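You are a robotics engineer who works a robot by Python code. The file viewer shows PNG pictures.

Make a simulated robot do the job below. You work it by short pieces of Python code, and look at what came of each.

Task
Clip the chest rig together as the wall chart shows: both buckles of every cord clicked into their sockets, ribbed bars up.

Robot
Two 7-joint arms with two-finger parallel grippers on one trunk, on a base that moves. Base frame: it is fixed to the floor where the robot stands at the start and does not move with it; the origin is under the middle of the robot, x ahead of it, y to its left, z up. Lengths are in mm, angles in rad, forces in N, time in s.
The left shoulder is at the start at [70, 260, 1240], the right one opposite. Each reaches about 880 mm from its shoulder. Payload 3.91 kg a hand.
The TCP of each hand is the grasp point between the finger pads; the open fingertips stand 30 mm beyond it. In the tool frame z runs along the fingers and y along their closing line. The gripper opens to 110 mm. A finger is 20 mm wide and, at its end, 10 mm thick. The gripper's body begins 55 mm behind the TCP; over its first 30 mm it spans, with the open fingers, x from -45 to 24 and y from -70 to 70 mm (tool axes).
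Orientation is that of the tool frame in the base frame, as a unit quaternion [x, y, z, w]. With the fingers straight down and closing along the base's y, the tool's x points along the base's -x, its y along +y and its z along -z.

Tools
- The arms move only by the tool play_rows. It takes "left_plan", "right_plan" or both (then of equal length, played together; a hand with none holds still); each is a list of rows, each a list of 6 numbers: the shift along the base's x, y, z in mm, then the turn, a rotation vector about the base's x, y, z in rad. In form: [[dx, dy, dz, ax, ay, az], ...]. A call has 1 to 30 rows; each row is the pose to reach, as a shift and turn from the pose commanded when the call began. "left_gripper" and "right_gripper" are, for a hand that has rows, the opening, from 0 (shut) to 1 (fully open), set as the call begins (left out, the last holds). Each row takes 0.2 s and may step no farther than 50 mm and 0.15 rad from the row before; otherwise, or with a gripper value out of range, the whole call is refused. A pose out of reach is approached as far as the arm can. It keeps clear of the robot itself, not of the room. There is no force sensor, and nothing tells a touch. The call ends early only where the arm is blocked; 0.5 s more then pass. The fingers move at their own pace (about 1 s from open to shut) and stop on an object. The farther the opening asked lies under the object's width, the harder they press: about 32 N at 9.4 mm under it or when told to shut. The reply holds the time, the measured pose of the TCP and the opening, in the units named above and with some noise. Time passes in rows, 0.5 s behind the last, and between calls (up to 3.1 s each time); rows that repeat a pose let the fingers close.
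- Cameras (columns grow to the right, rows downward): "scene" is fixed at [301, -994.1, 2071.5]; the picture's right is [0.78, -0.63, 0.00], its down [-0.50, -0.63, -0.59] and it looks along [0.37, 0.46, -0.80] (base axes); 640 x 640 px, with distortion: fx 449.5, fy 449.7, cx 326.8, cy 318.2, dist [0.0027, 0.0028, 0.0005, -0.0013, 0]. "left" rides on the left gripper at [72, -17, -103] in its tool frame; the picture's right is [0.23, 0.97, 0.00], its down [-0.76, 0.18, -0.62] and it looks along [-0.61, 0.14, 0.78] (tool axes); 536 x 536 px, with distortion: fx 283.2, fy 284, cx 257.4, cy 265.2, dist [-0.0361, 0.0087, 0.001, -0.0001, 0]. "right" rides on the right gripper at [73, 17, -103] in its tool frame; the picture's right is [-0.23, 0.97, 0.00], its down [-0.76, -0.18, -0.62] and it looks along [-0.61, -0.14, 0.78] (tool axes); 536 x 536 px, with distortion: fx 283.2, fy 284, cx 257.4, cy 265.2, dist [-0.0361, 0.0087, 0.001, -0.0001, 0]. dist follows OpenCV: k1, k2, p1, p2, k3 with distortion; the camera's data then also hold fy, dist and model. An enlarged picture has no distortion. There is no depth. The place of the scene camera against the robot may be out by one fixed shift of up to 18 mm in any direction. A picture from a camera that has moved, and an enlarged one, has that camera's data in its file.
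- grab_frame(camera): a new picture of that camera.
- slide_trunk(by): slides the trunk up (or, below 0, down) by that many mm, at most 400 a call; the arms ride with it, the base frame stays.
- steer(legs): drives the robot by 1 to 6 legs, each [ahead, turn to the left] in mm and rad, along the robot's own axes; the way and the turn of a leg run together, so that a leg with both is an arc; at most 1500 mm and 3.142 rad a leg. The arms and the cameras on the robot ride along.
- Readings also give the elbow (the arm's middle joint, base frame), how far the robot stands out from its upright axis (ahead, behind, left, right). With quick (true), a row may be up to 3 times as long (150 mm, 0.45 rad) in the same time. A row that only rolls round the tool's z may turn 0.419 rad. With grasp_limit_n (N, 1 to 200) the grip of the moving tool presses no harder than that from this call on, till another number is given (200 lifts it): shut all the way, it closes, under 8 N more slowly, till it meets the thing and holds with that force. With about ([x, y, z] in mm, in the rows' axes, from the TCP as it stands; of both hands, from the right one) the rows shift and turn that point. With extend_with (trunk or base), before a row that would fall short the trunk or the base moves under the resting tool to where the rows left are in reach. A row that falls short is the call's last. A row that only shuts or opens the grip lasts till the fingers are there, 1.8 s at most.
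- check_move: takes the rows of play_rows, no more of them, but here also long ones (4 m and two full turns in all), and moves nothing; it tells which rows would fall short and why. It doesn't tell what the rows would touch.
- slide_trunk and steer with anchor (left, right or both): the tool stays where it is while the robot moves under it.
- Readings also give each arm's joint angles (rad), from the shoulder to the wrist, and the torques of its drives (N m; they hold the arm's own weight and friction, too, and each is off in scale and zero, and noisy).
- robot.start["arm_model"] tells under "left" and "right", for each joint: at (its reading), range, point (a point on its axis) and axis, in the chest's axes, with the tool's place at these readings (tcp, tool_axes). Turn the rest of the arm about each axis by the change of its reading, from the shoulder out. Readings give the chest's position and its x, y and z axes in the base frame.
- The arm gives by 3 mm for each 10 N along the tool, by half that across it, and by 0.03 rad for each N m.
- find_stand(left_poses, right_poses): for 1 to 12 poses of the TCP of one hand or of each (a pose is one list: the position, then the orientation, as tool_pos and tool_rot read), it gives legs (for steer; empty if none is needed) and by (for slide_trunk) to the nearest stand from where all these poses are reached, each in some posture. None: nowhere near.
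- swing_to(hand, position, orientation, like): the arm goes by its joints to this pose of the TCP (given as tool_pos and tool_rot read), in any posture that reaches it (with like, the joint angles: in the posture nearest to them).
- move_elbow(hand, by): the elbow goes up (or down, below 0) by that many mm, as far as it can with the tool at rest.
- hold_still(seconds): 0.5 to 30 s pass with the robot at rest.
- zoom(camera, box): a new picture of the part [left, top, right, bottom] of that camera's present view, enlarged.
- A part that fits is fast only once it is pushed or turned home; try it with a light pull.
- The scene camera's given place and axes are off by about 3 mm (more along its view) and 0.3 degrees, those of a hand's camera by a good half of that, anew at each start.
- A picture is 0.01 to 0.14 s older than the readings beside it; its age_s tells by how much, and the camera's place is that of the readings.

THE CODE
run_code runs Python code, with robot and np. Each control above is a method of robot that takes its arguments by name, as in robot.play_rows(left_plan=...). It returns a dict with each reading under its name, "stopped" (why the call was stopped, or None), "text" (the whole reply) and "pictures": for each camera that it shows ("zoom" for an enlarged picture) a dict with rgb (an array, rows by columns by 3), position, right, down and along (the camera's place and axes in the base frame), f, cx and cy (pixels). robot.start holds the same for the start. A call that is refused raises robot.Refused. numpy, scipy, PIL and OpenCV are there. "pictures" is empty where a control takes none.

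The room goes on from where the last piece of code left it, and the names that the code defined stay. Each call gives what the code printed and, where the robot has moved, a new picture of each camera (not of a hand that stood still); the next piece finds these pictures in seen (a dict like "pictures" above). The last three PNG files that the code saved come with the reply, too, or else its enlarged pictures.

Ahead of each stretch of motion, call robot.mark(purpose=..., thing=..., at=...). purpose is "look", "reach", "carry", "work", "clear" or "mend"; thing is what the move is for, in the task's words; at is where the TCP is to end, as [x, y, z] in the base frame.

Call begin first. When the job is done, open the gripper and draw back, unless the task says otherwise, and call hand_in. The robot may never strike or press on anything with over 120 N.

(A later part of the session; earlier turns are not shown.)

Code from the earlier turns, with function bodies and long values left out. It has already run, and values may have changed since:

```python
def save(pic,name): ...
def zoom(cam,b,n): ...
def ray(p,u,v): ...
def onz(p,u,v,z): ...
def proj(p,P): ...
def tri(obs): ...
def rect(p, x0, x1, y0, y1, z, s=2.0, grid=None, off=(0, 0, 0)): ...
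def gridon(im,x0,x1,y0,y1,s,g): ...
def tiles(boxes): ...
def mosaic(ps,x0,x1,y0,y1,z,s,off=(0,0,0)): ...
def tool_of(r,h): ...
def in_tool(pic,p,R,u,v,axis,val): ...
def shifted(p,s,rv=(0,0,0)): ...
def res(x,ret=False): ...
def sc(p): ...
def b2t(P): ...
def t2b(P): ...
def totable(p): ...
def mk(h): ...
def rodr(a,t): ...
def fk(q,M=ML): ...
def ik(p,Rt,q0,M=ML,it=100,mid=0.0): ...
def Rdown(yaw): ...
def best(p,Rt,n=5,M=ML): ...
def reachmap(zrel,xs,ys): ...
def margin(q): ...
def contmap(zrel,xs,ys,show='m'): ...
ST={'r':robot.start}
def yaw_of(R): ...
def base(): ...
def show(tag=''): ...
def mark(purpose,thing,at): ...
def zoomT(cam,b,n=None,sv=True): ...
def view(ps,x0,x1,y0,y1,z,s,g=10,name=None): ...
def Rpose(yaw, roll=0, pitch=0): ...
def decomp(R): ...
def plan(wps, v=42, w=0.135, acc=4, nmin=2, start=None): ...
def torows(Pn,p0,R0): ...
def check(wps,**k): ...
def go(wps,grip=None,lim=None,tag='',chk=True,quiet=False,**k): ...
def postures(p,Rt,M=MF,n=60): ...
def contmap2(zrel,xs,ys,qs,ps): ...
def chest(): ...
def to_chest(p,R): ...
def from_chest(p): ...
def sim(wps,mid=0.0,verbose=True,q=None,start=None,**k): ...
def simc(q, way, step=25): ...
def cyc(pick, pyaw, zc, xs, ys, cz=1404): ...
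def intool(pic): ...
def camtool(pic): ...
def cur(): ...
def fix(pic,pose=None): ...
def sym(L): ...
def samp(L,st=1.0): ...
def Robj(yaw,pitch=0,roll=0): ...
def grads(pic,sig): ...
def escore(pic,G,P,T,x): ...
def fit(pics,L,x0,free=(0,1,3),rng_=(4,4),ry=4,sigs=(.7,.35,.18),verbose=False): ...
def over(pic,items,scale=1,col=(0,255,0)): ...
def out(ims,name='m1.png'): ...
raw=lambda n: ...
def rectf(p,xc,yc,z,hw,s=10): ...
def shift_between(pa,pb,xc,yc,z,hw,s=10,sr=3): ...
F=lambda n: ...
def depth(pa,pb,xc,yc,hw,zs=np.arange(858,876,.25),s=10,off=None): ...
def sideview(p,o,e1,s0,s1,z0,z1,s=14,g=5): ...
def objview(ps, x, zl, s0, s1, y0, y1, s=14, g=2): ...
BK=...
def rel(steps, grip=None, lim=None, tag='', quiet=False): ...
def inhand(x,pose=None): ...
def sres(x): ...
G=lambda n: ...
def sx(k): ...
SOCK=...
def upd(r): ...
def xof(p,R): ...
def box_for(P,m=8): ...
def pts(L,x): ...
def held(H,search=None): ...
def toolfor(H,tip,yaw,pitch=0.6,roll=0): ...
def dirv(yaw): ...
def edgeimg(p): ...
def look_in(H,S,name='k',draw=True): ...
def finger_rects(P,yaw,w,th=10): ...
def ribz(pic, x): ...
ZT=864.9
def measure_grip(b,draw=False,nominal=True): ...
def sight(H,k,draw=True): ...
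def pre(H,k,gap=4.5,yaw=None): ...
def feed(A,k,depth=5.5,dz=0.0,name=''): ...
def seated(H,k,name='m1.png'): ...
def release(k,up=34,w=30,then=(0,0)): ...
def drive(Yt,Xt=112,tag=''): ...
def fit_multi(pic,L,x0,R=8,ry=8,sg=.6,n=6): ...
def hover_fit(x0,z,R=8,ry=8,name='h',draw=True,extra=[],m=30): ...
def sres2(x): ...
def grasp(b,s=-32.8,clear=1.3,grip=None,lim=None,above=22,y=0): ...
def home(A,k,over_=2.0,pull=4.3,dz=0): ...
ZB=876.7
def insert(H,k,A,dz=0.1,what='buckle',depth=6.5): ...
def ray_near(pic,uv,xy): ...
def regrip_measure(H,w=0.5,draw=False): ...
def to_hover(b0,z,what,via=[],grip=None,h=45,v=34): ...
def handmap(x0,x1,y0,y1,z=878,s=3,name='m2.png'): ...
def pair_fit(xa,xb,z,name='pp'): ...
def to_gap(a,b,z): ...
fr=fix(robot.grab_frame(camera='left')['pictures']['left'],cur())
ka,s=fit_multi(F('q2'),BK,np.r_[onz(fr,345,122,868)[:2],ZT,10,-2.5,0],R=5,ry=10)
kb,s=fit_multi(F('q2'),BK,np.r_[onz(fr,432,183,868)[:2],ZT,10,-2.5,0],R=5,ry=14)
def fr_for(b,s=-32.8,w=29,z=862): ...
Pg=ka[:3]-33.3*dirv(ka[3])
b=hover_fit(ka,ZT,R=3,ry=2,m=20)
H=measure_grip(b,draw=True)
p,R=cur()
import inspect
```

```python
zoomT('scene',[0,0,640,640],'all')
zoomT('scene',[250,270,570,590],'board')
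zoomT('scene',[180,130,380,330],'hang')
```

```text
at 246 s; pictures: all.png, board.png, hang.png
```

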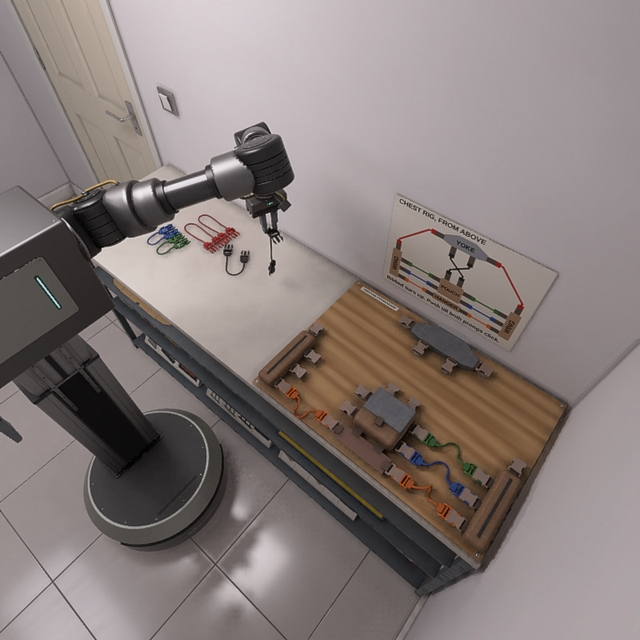

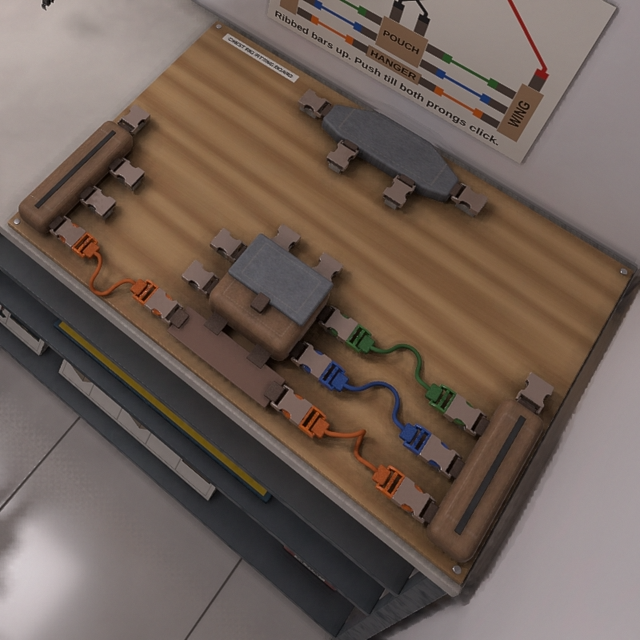

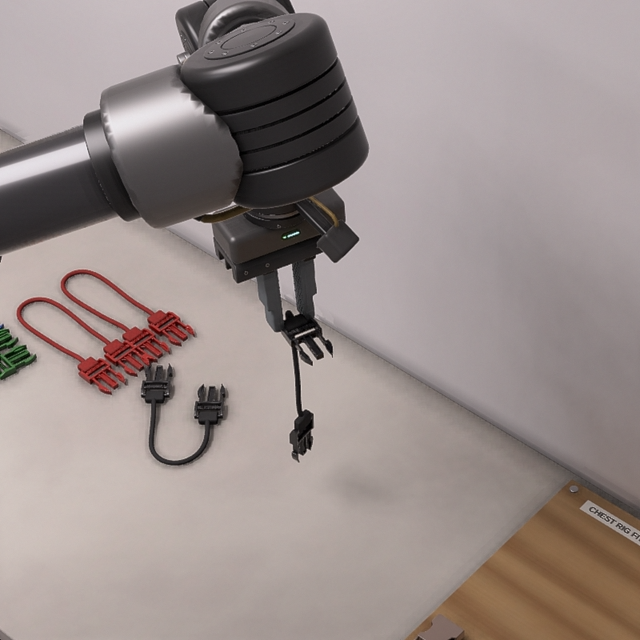

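```python
zoomT('scene',[380,180,570,370],'chart')
zoomT('scene',[250,222,310,282],'hang')
p=robot.grab_frame(camera='left')['pictures']['left'];save(p,'l.png')
```

```text
at 246 s; pictures: chart.png, hang.png, l.png
```

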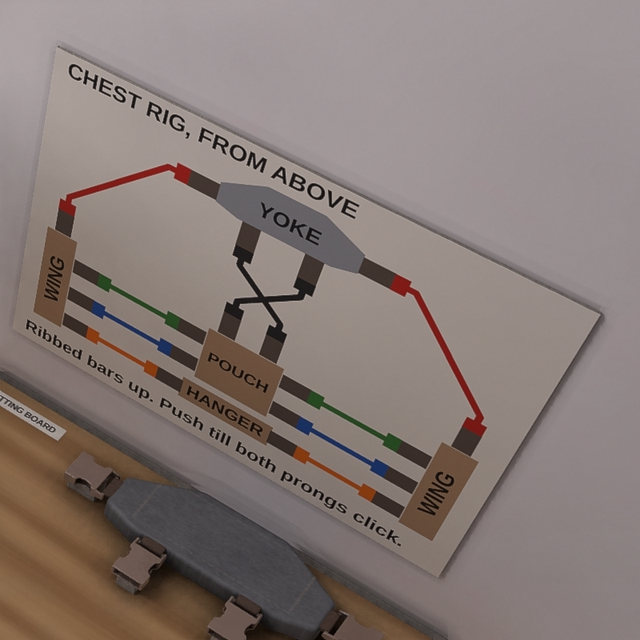

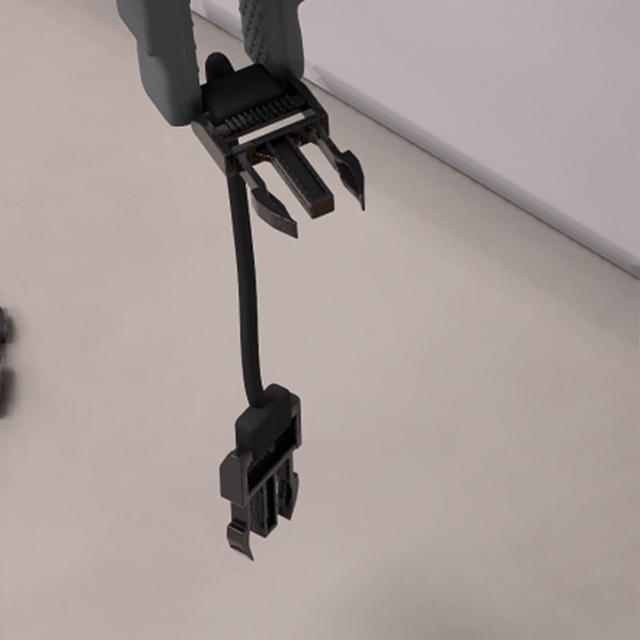

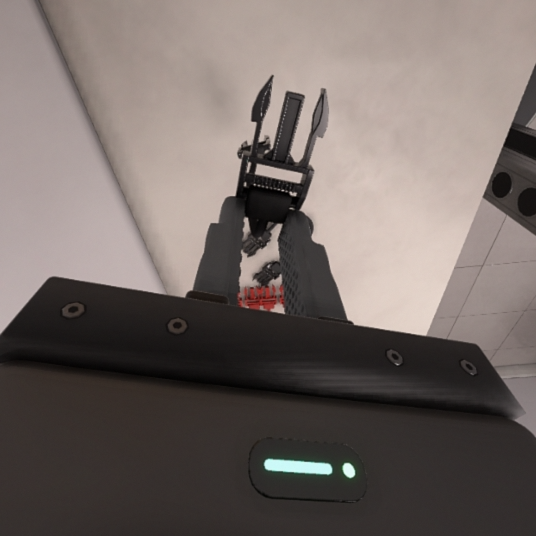

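```python
T=pre(H,'PTR',yaw=-180);print(T)
mark('carry','short black cord, first buckle to the right top socket of the pouch',T[0])
drive(-500)
zoomT('scene',[300,230,460,390],'hang')
```

```text
(array([ 780.29, -867.51,  919.15]), np.float64(-179.4889444693811), np.float64(-0.6473896375625966), np.float64(2.7260180445095608))
[[396.02296950142954, 0.0020519469166366596]]
 t=249.6 tcp [ 788.04 -644.14 1154.65] yaw -109.19 z-axis [0.001, 0.0, -1.0] w 20.9 stop None
   q [1.963, 0.714, 1.607, 1.976, 1.178, 0.154, -1.489] tau [13.46, -5.31, -6.51, -2.62, -0.04, 0.14, -0.04] base [ 115.77 -507.54  -89.43] chest z 1403.7
at 250 s; pictures: scene, right, left, hang.png
```

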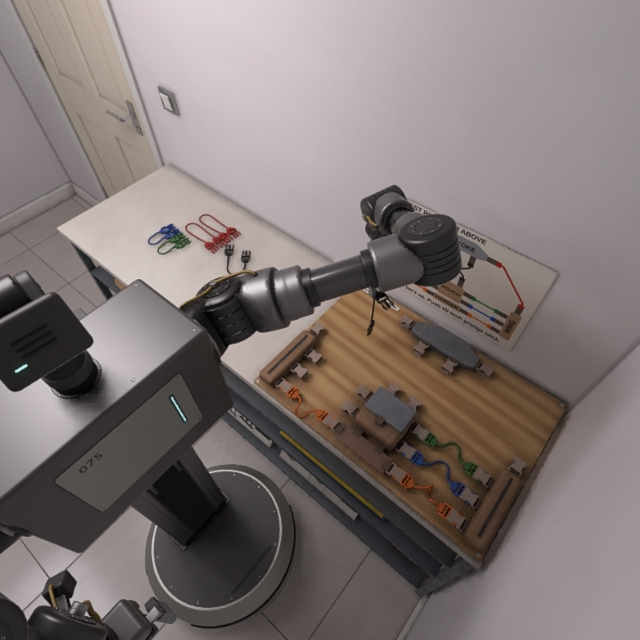

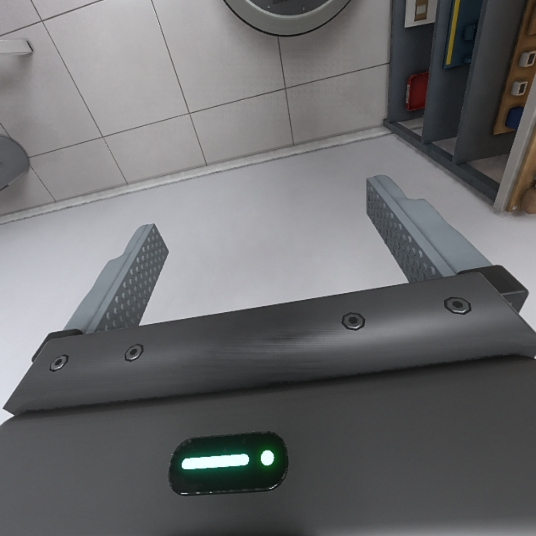

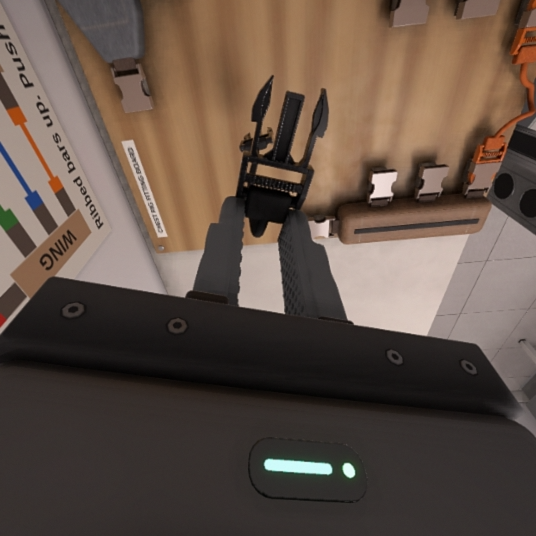

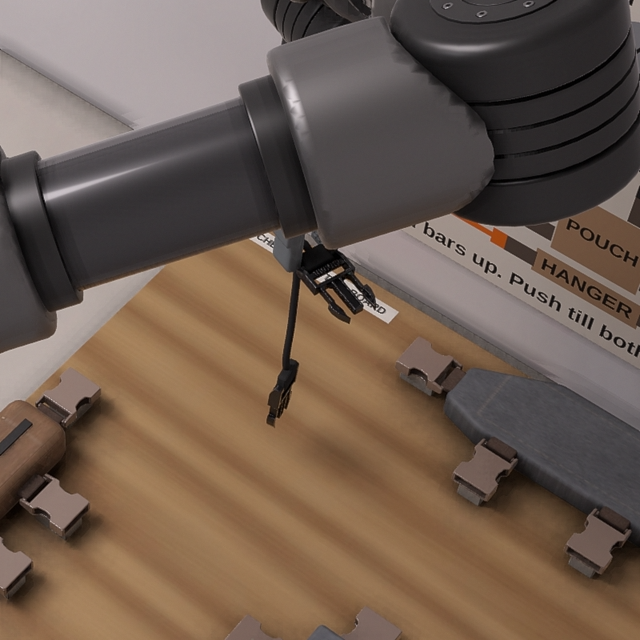

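```python
wps=[([791,-682,1105],-110),([791,-770,1012],-116),([787,-842,952],-155),(T[0]+[3,0,6],T[1],T[2],T[3]),T]
q=sim(wps,verbose=3,v=27)
go(wps,v=27)
H=regrip_measure(H)
A=sight(H,'PTR')
zoomT('scene',[340,290,480,430],'b')
```

```text
1 [ 788. -647. 1150. -109.] [ 1.95  0.71  1.63  1.97  1.17  0.14 -1.48] 0
4 [ 791. -681. 1106. -110.] [ 1.87  0.69  1.8   1.9   1.1   0.08 -1.37] 0
7 [ 791. -733. 1049. -112.] [ 1.75  0.66  2.01  1.77  1.01  0.03 -1.23] 0
10 [ 791. -788.  996. -121.] [ 1.62  0.61  2.18  1.58  0.94  0.03 -1.17] 0
13 [ 788. -826.  966. -143.] [ 1.51  0.56  2.21  1.43  0.96  0.03 -1.38] 0
16 [ 786. -853.  944. -165.] [ 1.42  0.53  2.21  1.29  1.01  0.02 -1.61] 0
19 [ 783. -868.  924. -179.] [ 1.34  0.54  2.22  1.14  1.05  0.05 -1.76] 0
20 [ 780. -868.  919. -179.] [ 1.33  0.54  2.23  1.14  1.05  0.04 -1.75] 0
 t=254.1 tcp [ 780.28 -867.7   918.64] yaw -179.42 z-axis [-0.048, 0.009, -0.999] w 20.9 stop None
   q [1.335, 0.534, 2.218, 1.15, 1.056, 0.035, -1.754] tau [25.21, 3.55, -5.29, -1.58, -0.08, 0.09, -0.04] base [ 115.79 -507.45  -89.43] chest z 1400.4
grip [33.64 -0.88 27.06] was [33.76  0.1  26.81] | free fit z,yaw,pitch,roll [ 892.8  -177.86   -0.51    0.68] expected [ 893.48 -179.78    0.83    0.11] rib [0.6 0.2] 0.64
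tip in socket frame [-3.84  1.26 -1.09] dyaw 2.10 pitch 0.16 roll 0.40 | slip [-0.03 -0.02] 0.03 rib dz 0.63 | socket [ 711.04 -868.63  894.4   180.98] z by scale 893.91 scores 0.59 0.35
at 254 s; pictures: scene, left, m1.png, b.png
```

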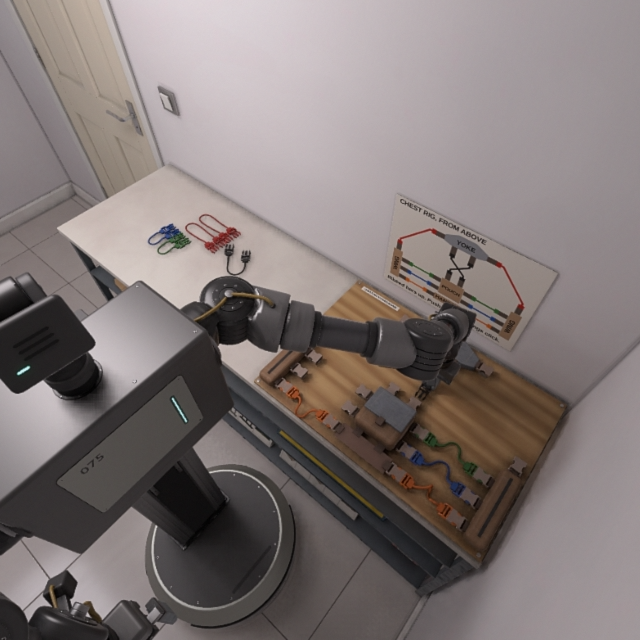

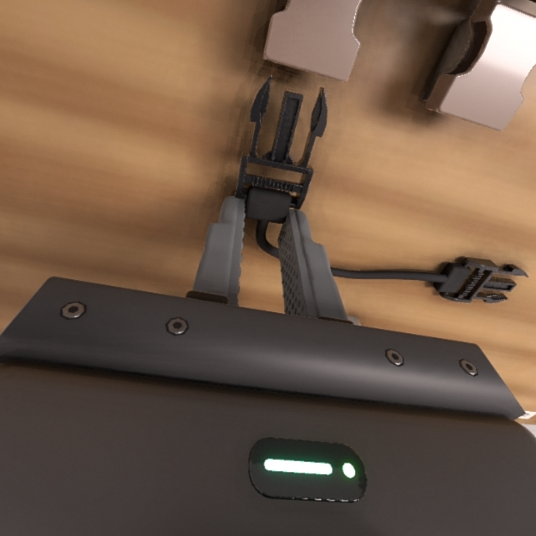

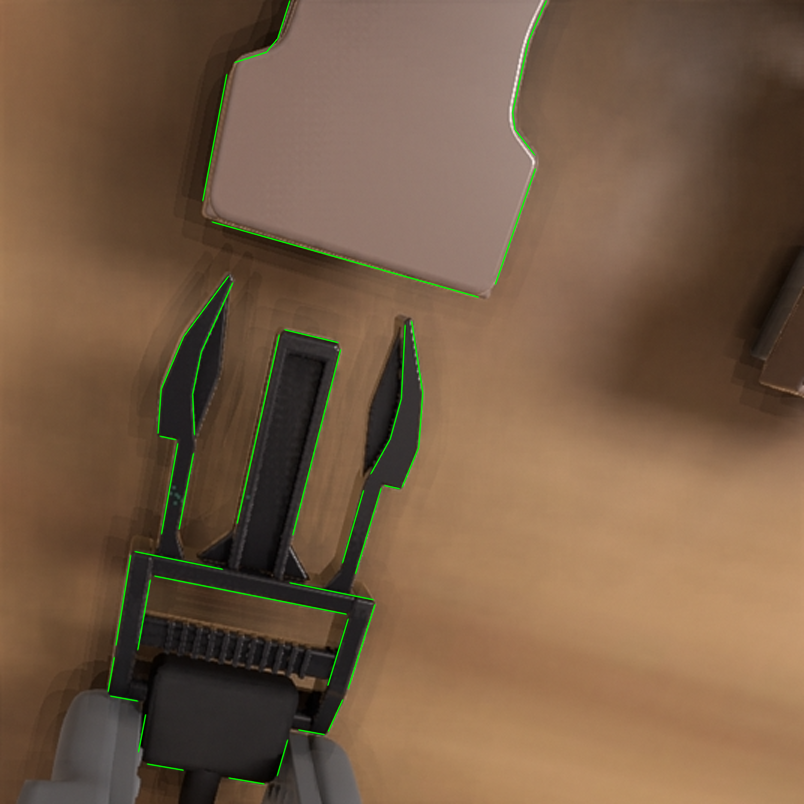

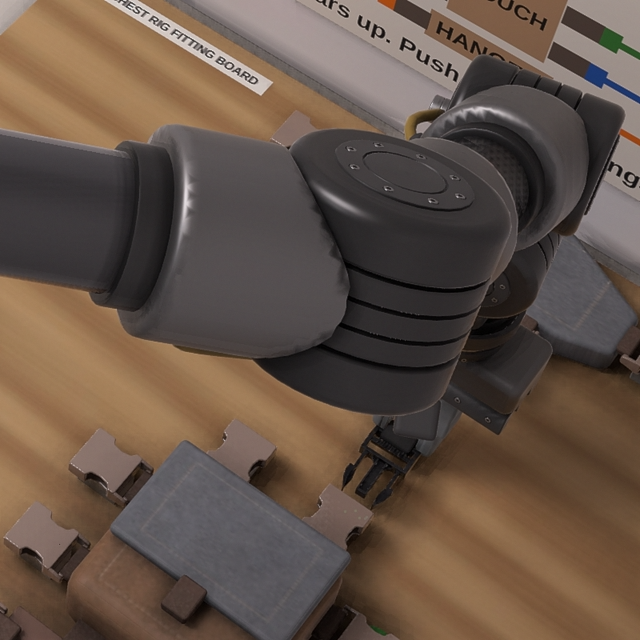

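```python
A=sight(H,'PTR',draw=False)
e=((A['xs'][3]-180.15+180)%360-180);print('socket yaw off',e)
A['dyaw']-=0.5*e
res=insert(H,'PTR',A,dz=-0.3,what='short black cord, first buckle');print(res is True)
```

```text
tip in socket frame [-4.    1.45 -1.09] dyaw 2.12 pitch 0.16 roll 0.40 | slip [-0.03 -0.01] 0.05 rib dz 0.66 | socket [ 710.87 -868.45  894.4   181.76] z by scale 893.73 scores 0.58 0.32
socket yaw off 1.6109446270412775
 t=255.1 tcp [ 769.88 -868.09  920.67] yaw 179.03 z-axis [-0.045, 0.011, -0.999] w 20.9 stop None
   q [1.34, 0.501, 2.201, 1.199, 1.059, 0.007, -1.787] tau [25.89, 3.52, -5.57, -2.02, 0.4, 0.37, -0.01] base [ 115.79 -507.45  -89.43] chest z 1400.4
tip in socket frame [ 5.57 -0.05  0.75] dyaw 0.44 pitch -0.01 roll 0.35 | slip [-0.08  0.03] -0.08 rib dz 0.36 | socket [ 710.03 -868.43  894.4   180.08] z by scale 894.41 scores 0.54 0.47
 t=257.2 tcp [ 745.43 -867.97  919.13] yaw 179.04 z-axis [-0.047, 0.011, -0.999] w 20.9 stop None
   q [1.356, 0.442, 2.211, 1.299, 1.038, -0.028, -1.815] tau [26.28, 4.36, -6.63, -2.0, -0.38, 0.17, -0.03] base [ 115.79 -507.45  -89.43] chest z 1403.4
seated: tip in socket frame [30.33  0.3  -0.65] slip [0.03 0.2 ] socket [ 710.4  -867.86  894.4   180.13] z by scale 894.83
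True
at 257 s; pictures: scene, left, m1.png
```

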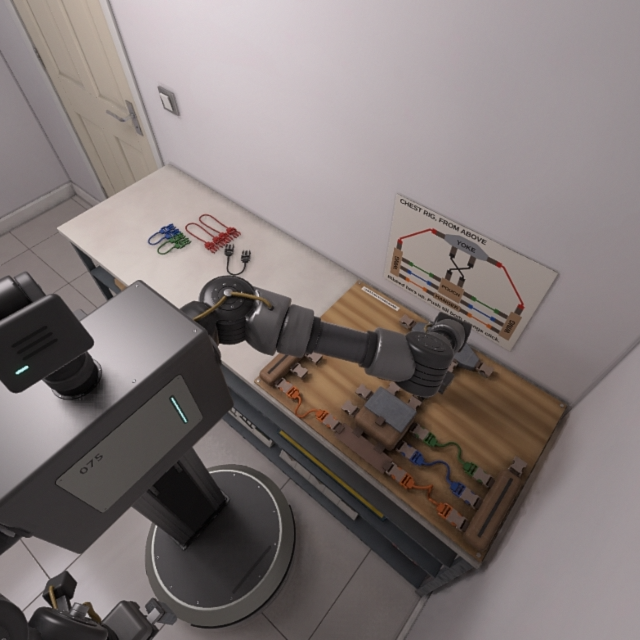

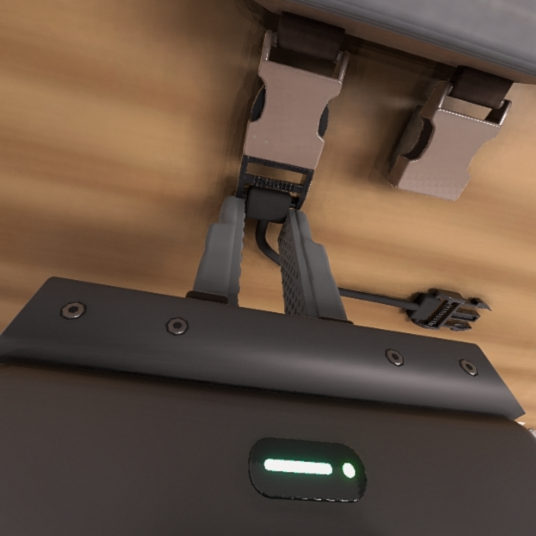

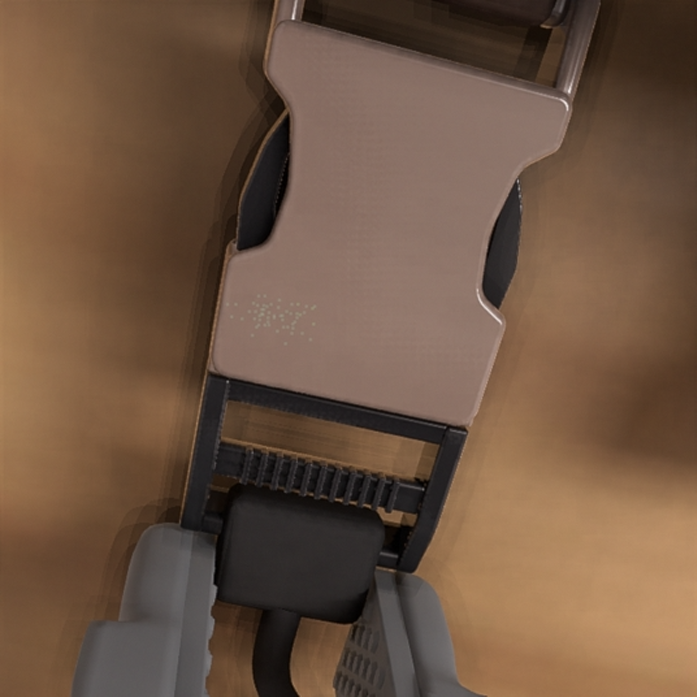

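```python
zoomT('left',[385,255,505,365],'bb',False);pic=F('bb')
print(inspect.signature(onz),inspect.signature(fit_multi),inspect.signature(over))
out([pic['rgb']],'m1.png')
handmap(700,900,-900,-620)
```

```text
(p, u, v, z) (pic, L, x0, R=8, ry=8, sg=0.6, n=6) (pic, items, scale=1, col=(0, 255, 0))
at 257 s; pictures: m1.png, m2.png
```

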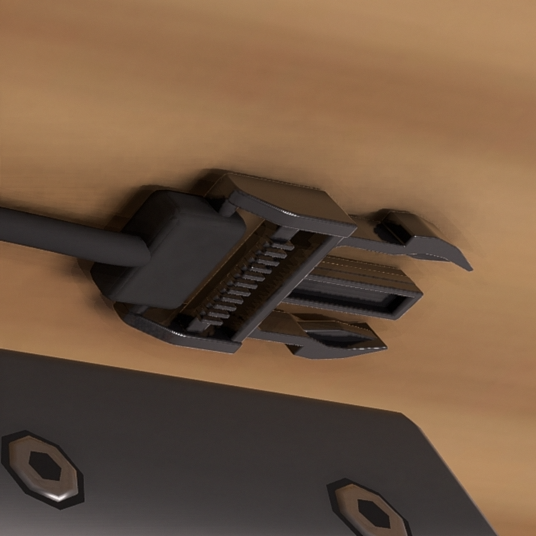

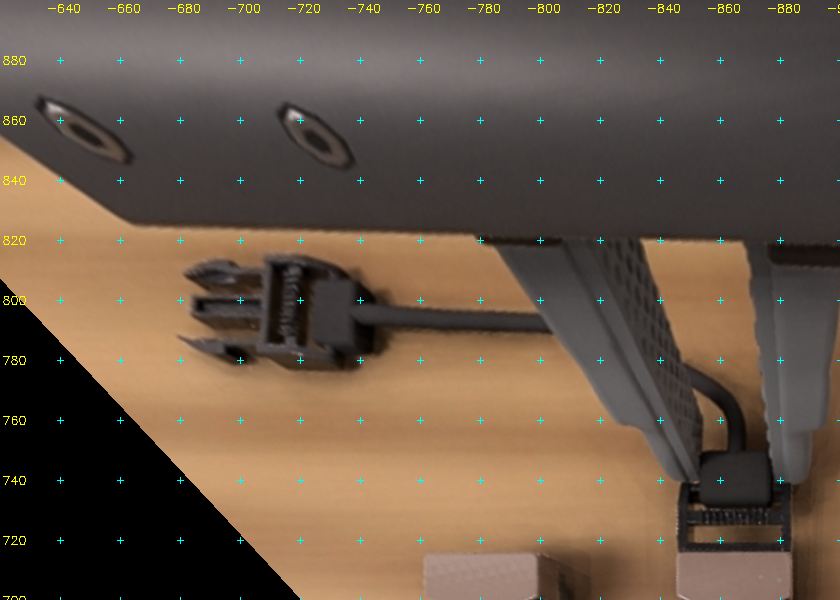

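```python
x0=np.array([797,-712,ZB,87,-2.5,0.]);x,s=fit_multi(pic,BK,x0,6,8);print(x,s);out([over(pic,[(BK,x)],1.3)])
bB=x
Pg=x[:3]-32.8*dirv(x[3]);print(Pg)
p=cur()[0]
st=(p+[0,0,40],)
wps=[(p+[0,0,30],-181),([770,-830,975],-110),([Pg[0],Pg[1]-25,965],40),([Pg[0],Pg[1],ZB+72],x[3])]
print(ST['yaw']);q=sim(wps,verbose=3,v=34);print(check(wps,v=34))
```

```text
[ 796.44 -710.3   876.7    86.61   -2.5     0.  ] 0.45778407342543787
[ 794.5  -743.05  876.7 ]
-179.4889444693811
1 [ 745. -868.  927. -181.] [ 1.37  0.43  2.19  1.34  1.04 -0.04 -1.83] 0
4 [ 750. -862.  964. -170.] [ 1.47  0.41  2.15  1.47  1.03 -0.04 -1.73] 0
7 [ 758. -849.  972. -147.] [ 1.53  0.47  2.19  1.51  0.97 -0.   -1.41] 0
10 [ 766. -837.  975. -124.] [ 1.58  0.52  2.24  1.53  0.9   0.03 -1.09] 0
13 [ 772. -826.  975. -101.] [ 1.62  0.58  2.3   1.55  0.82  0.06 -0.75] 0
16 [ 778. -816.  975.  -78.] [ 1.67  0.63  2.35  1.56  0.74  0.09 -0.42] 0
19 [ 783. -807.  974.  -55.] [ 1.72  0.69  2.4   1.57  0.65  0.11 -0.09] 0
22 [ 787. -798.  972.  -32.] [1.76 0.75 2.45 1.58 0.56 0.14 0.24] 0
25 [ 791. -789.  970.   -9.] [1.81 0.82 2.5  1.58 0.46 0.15 0.58] 0
28 [ 793. -780.  968.   14.] [1.85 0.87 2.54 1.59 0.39 0.16 0.92] 0
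31 [ 794. -769.  965.   37.] [1.85 0.89 2.54 1.6  0.39 0.15 1.3 ] 0
34 [ 795. -758.  960.   61.] [1.83 0.91 2.54 1.61 0.4  0.13 1.68] 0
37 [ 795. -746.  951.   81.] [1.78 0.91 2.54 1.6  0.43 0.1  2.04] 0
39 [ 795. -743.  949.   87.] [1.77 0.92 2.54 1.6  0.45 0.09 2.14] 0
(39, 'every row is in reach')
at 257 s; pictures: scene, m1.png
```

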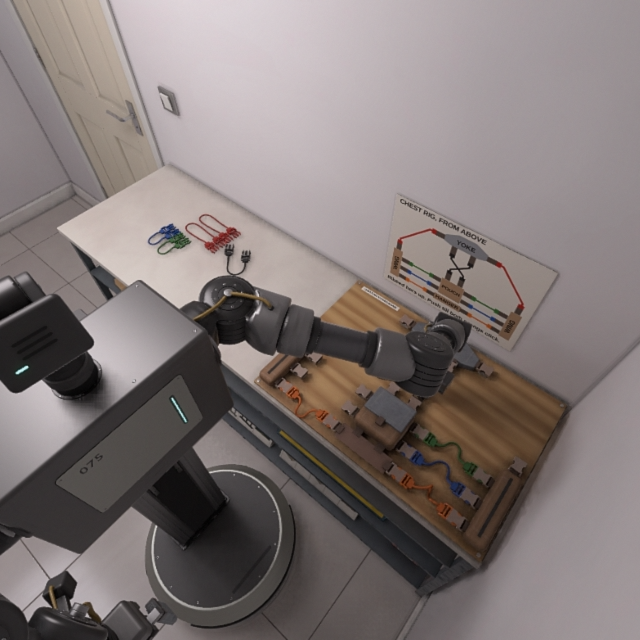

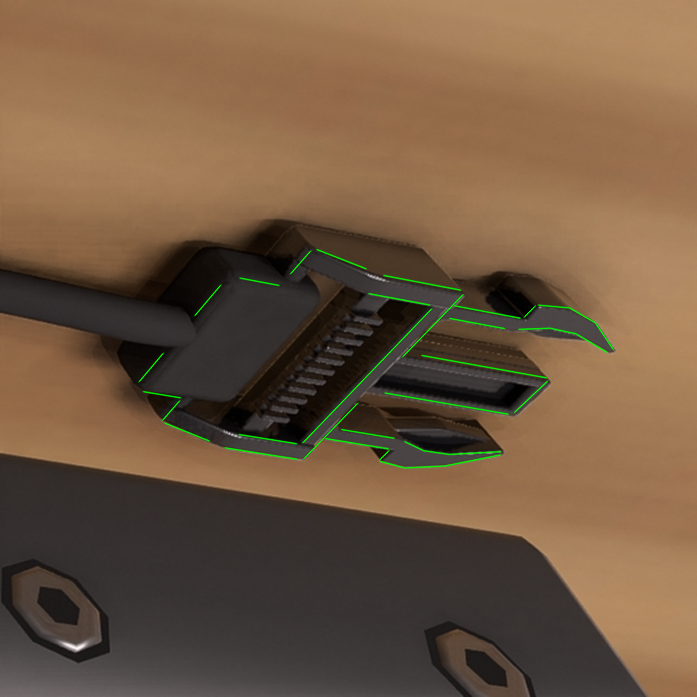

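```python
release('PTR',up=34,w=30,then=(3,3))
b=to_hover((bB[0],bB[1],bB[3]),ZB,'short black cord, second buckle',via=[([765,-842,972],-130),([792,-770,964],35)],grip=29)
```

```text
t=267.0 tcp [ 795.51 -743.67  947.86] yaw 86.88 z-axis [-0.0, -0.004, -1.0] w 30.1 stop None
   q [1.616, 0.803, 2.424, 1.562, 0.686, 0.035, 2.279] tau [16.87, 0.05, -3.99, -2.38, -0.14, 0.28, 0.0] base [ 115.79 -507.45  -89.43] chest z 1405.4
buckle [ 796.47 -709.29  876.7    86.69   -2.5     0.  ] 0.51 | free [ 796.42 -709.36  876.38   86.55   -2.86    1.07] 0.49 rib dz 0.04
at 267 s; pictures: scene, left, m1.png
```

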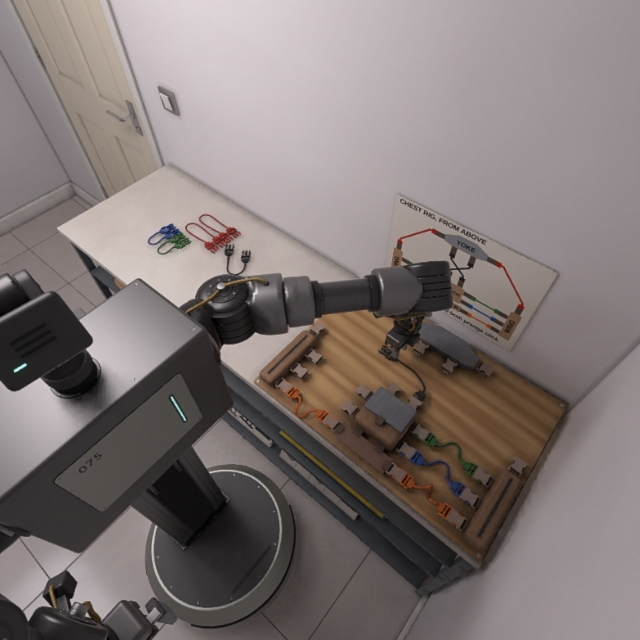

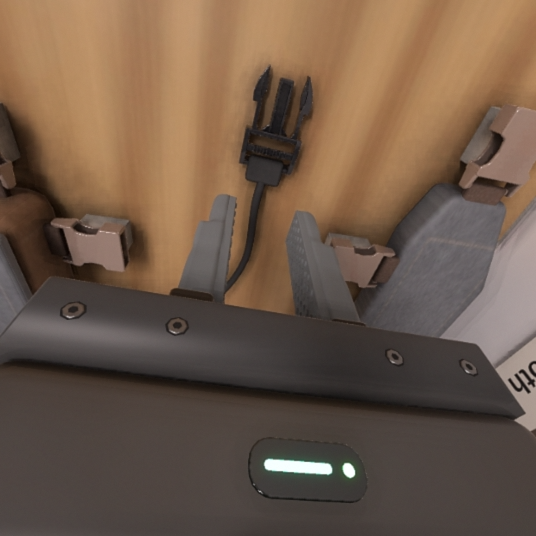

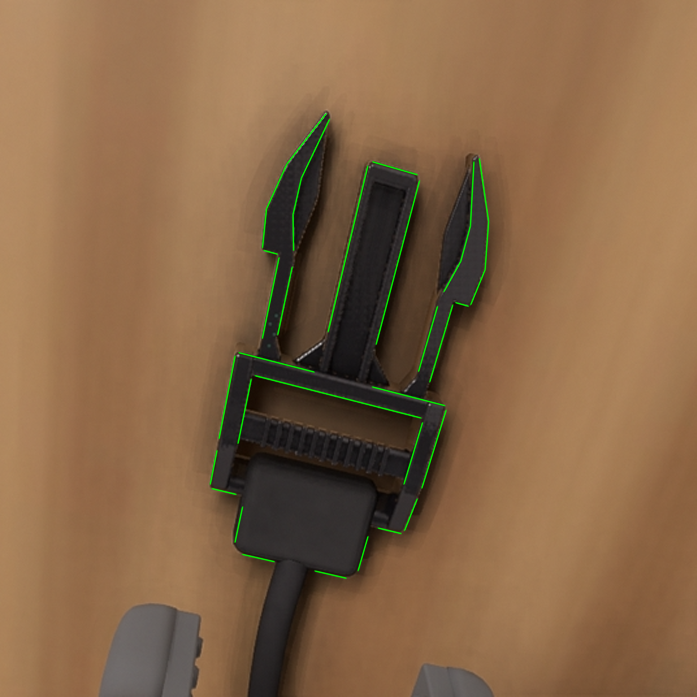

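```python
grasp(b,clear=1.3,s=-33.2)
H=measure_grip(b)
T=pre(H,'YBL');print(T)
mark('carry','short black cord, second buckle to the left lower socket of the yoke',T[0])
p=cur()[0]
go([(p+[-3,-2,12],b[3]-4),([778,-764,921],45),(T[0]+[-4,1,1],T[1]+6,T[2],T[3]),T],v=27)
H=regrip_measure(H)
A=sight(H,'YBL')
```

```text
gripped t=269.2 tcp [ 796.22 -741.12  904.19] yaw 86.81 z-axis [0.001, 0.004, -1.0] w 20.9 stop None
   q [1.381, 0.733, 2.429, 1.433, 0.827, -0.047, 2.438] tau [17.7, 3.92, -4.56, -1.35, 0.07, 0.09, -0.02] base [ 115.79 -507.45  -89.43] chest z 1402.3
grip [32.48 -0.11 26.77] pose [ 797.94 -708.57  877.55   86.7    -2.33    0.52] free fit [876.8   86.69  -2.27   1.03] 0.55
(array([ 778.85, -781.26,  918.79]), np.float64(0.2858017505735591), np.float64(-0.5499723225224444), np.float64(3.3756322223901454))
 t=272.7 tcp [ 777.99 -782.98  917.6 ] yaw 0.11 z-axis [0.058, -0.008, -0.998] w 21.0 stop None
   q [1.192, 0.44, 2.059, 1.447, 1.157, -0.326, 1.234] tau [21.4, 5.27, -6.04, 0.29, -0.42, 0.21, 0.07] base [ 115.79 -507.45  -89.43] chest z 1404.7
grip [32.36 -0.56 27.45] was [32.48 -0.11 26.77] | free fit z,yaw,pitch,roll [891.48   0.73   0.25   0.45] expected [892.75  -0.03   0.73   0.07] rib [0.83 0.23] 0.57
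tip in socket frame [-5.73 -0.92 -2.08] dyaw 0.69 pitch 0.49 roll 0.26 | slip [0.06 0.05] 0.05 rib dz 0.33 | socket [ 848.17 -781.17  894.4     0.53] z by scale 894.31 scores 0.55 0.34
at 273 s; pictures: scene, left, m1.png
```

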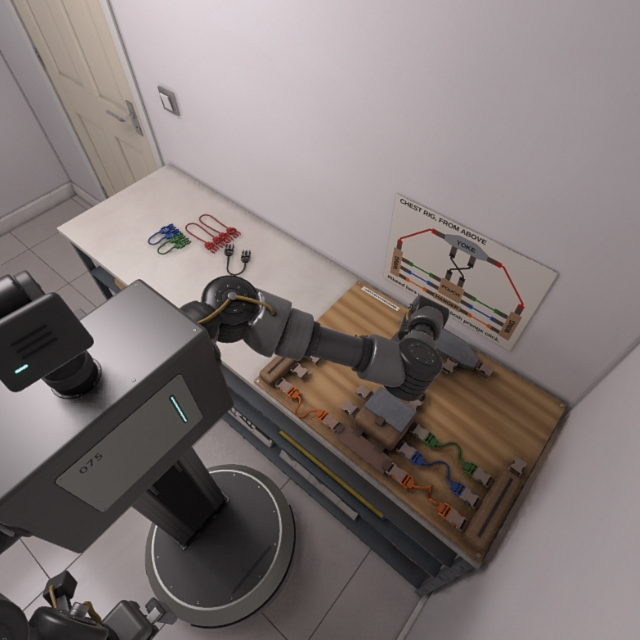

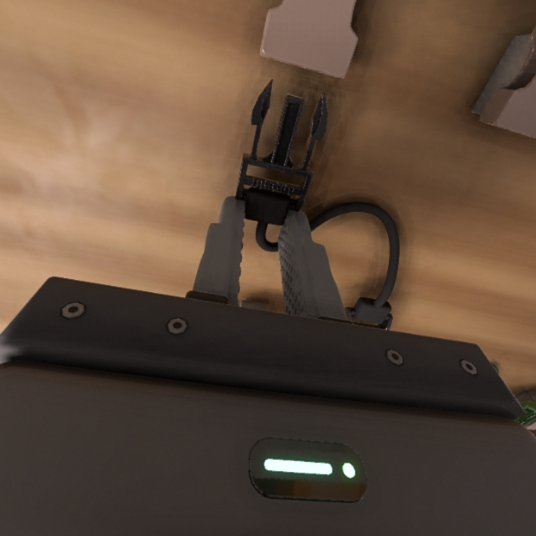

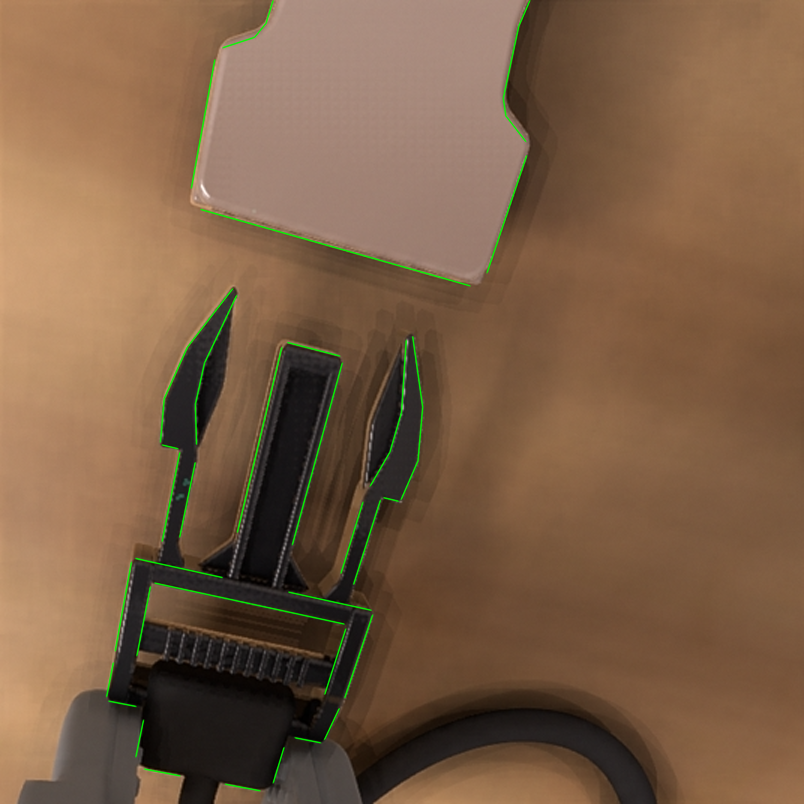

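```python
A=sight(H,'YBL',draw=False)
res=insert(H,'YBL',A,dz=-0.4,what='short black cord, second buckle');print(res is True)
```

```text
tip in socket frame [-5.74 -0.93 -2.08] dyaw 0.68 pitch 0.49 roll 0.26 | slip [0.04 0.04] 0.04 rib dz 0.33 | socket [ 848.16 -781.17  894.4     0.53] z by scale 894.25 scores 0.55 0.34
 t=273.7 tcp [ 788.71 -781.17  920.62] yaw -0.39 z-axis [0.057, -0.007, -0.998] w 20.9 stop None
   q [1.19, 0.471, 2.053, 1.407, 1.166, -0.311, 1.232] tau [21.31, 6.2, -6.48, -0.24, -0.52, 0.16, 0.09] base [ 115.79 -507.45  -89.43] chest z 1404.7
tip in socket frame [ 5.58 -0.01  0.89] dyaw -0.11 pitch 0.45 roll 0.38 | slip [ 0.19 -0.07] -0.25 rib dz -0.03 | socket [ 847.7  -781.05  894.4     0.04] z by scale 895.27 scores 0.49 0.52
 t=275.8 tcp [ 814.74 -781.04  918.93] yaw -0.37 z-axis [0.062, -0.009, -0.998] w 20.9 stop None
   q [1.178, 0.529, 2.058, 1.306, 1.154, -0.279, 1.271] tau [20.62, 4.69, -5.26, 0.45, 1.17, 0.59, -0.01] base [ 115.79 -507.45  -89.43] chest z 1404.7
seated: tip in socket frame [30.56 -0.03 -0.48] slip [ 0.25 -0.17] socket [ 848.93 -780.9   894.4     0.22] z by scale 894.22
True
at 276 s; pictures: scene, left, m1.png
```

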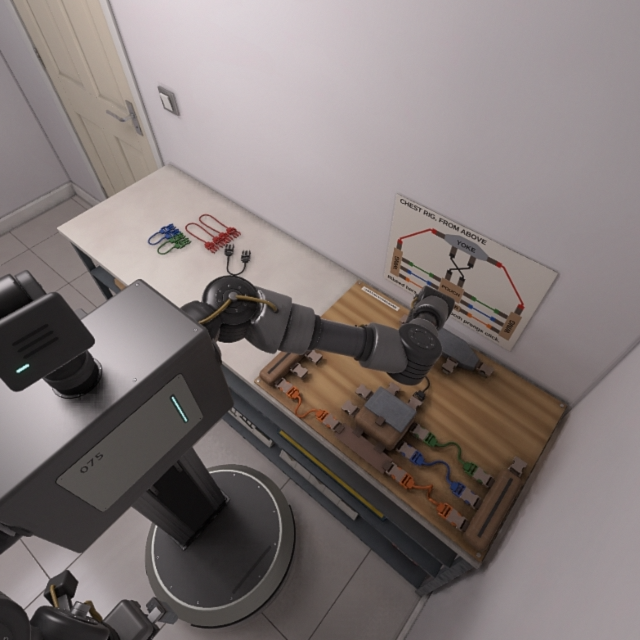

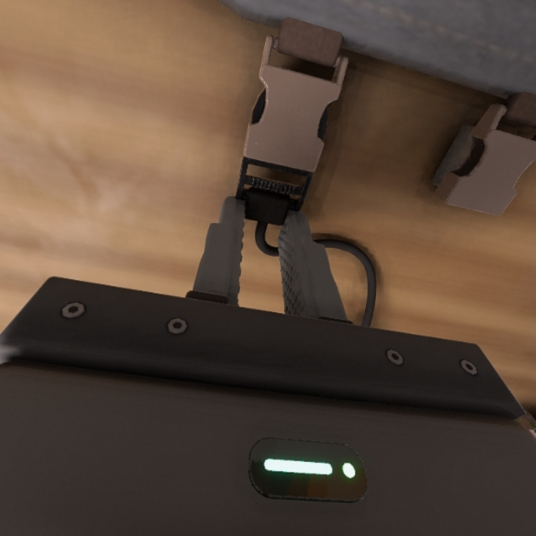

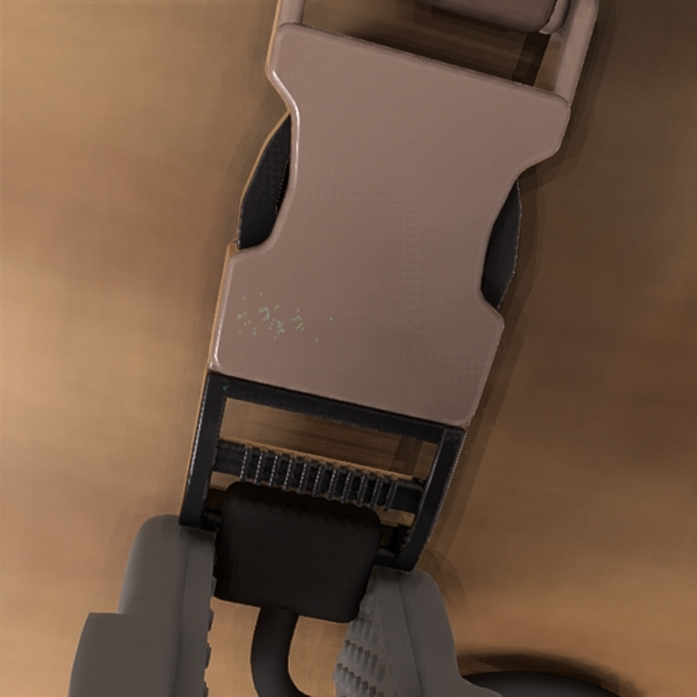

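```python
zoomT('scene',[195,220,275,300],'k',False);pic=G('k')
k1,s1=fit_multi(pic,BK,np.array([817,-58,ZT,33,-2.5,0.]),6,8)
k2,s2=fit_multi(pic,BK,np.array([800,13,ZT,38,-2.5,0.]),6,8)
print(k1,s1,k2,s2)
out([over(pic,[(BK,k1),(BK,k2)],1.3)],'m1.png')
out([gridon(mosaic([pic],660,920,-120,140,866,3),660,920,-120,140,3,20)],'m2.png')
```

```text
[812.29 -60.43 864.9   40.42  -2.5    0.  ] 0.5246900083986688 [796.17  11.23 864.9   40.42  -2.5    0.  ] 0.5070948476473622
at 276 s; pictures: m1.png, m2.png
```

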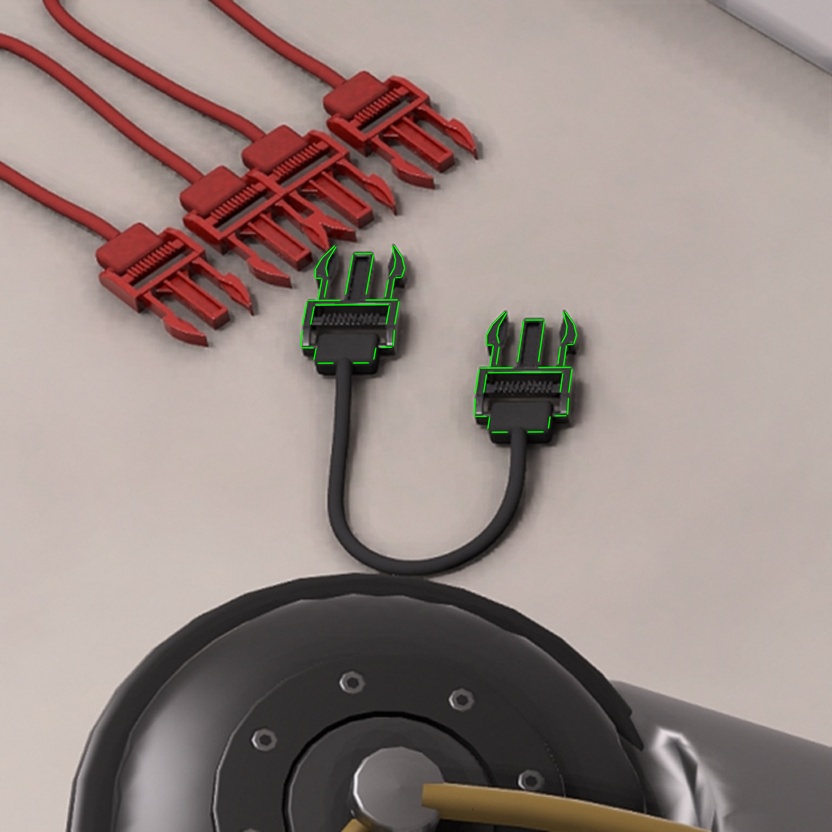

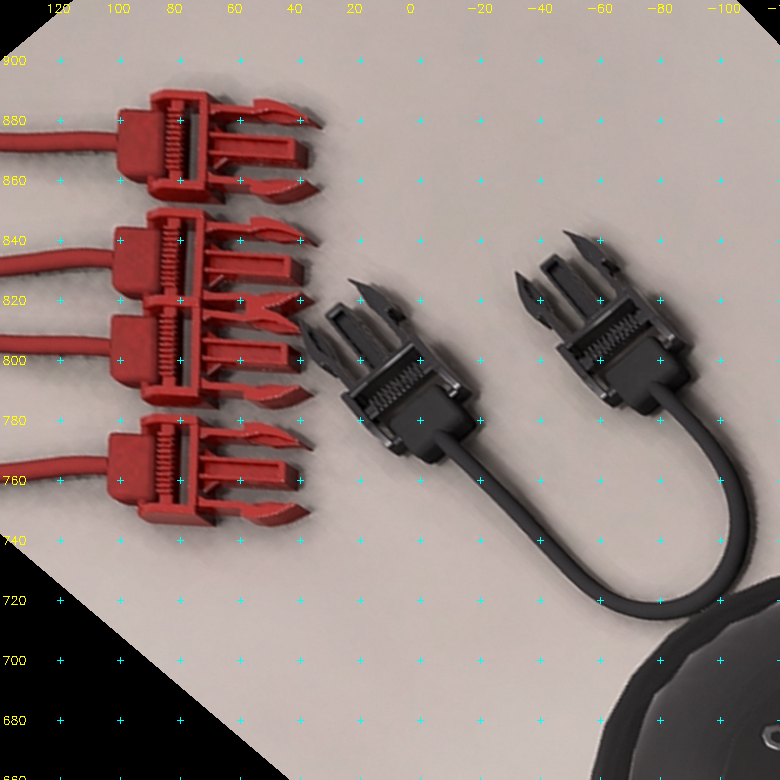

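```python
def release_up(k,up=90,w=30,then=(0,0)):
    f=Robj(sx(k)[3])@[1,0,0]*1.5;t=np.array([then[0],then[1],0.])
    mark('clear','buckle latched in its socket',cur()[0]+[then[0],then[1],up])
    return rel([f,f,f+[0,0,9],f+t*.05+[0,0,30],f+t*.35+[0,0,30+(up-30)*.5],f+t*.8+[0,0,30+(up-30)*.88],f+t+[0,0,up]],grip=w,quiet=True)
release_up('YBL',up=88,then=(-15,45))
Pg=k2[:3]-32.8*dirv(k2[3]);mark('reach','long black cord, first buckle',[Pg[0],Pg[1],ZT+27])
drive(-200)
b=to_hover((k2[0],k2[1],k2[3]),ZT,'long black cord, first buckle',via=[([780,-120,985],30)],grip=29,v=40)
zoomT('scene',[370,320,470,420],'b')
```

```text
[[-307.44604017131974, -0.009948053083363047]]
 t=280.0 tcp [ 795.93 -436.28 1006.22] yaw -1.19 z-axis [0.056, -0.013, -0.998] w 29.7 stop None
   q [1.424, 0.576, 1.965, 1.669, 1.236, -0.199, 0.887] tau [20.0, 2.69, -7.16, -0.8, -0.36, 0.21, 0.03] base [ 113.09 -196.31  -90.23] chest z 1402.3
 t=283.5 tcp [768.93  -6.76 938.97] yaw 40.37 z-axis [0.001, -0.004, -1.0] w 29.7 stop None
   q [1.735, 1.77, 2.199, 1.445, 0.787, 0.056, 0.602] tau [-14.73, -2.4, -4.79, -2.18, -0.1, 0.06, 0.01] base [ 113.09 -196.31  -90.23] chest z 1403.0
buckle [797.34  11.86 864.9   40.64  -2.5    0.  ] 0.48 | free [797.19  11.85 864.37  40.37  -3.31   1.86] 0.48 rib dz -0.50
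at 283 s; pictures: scene, right, left, m1.png, b.png
```

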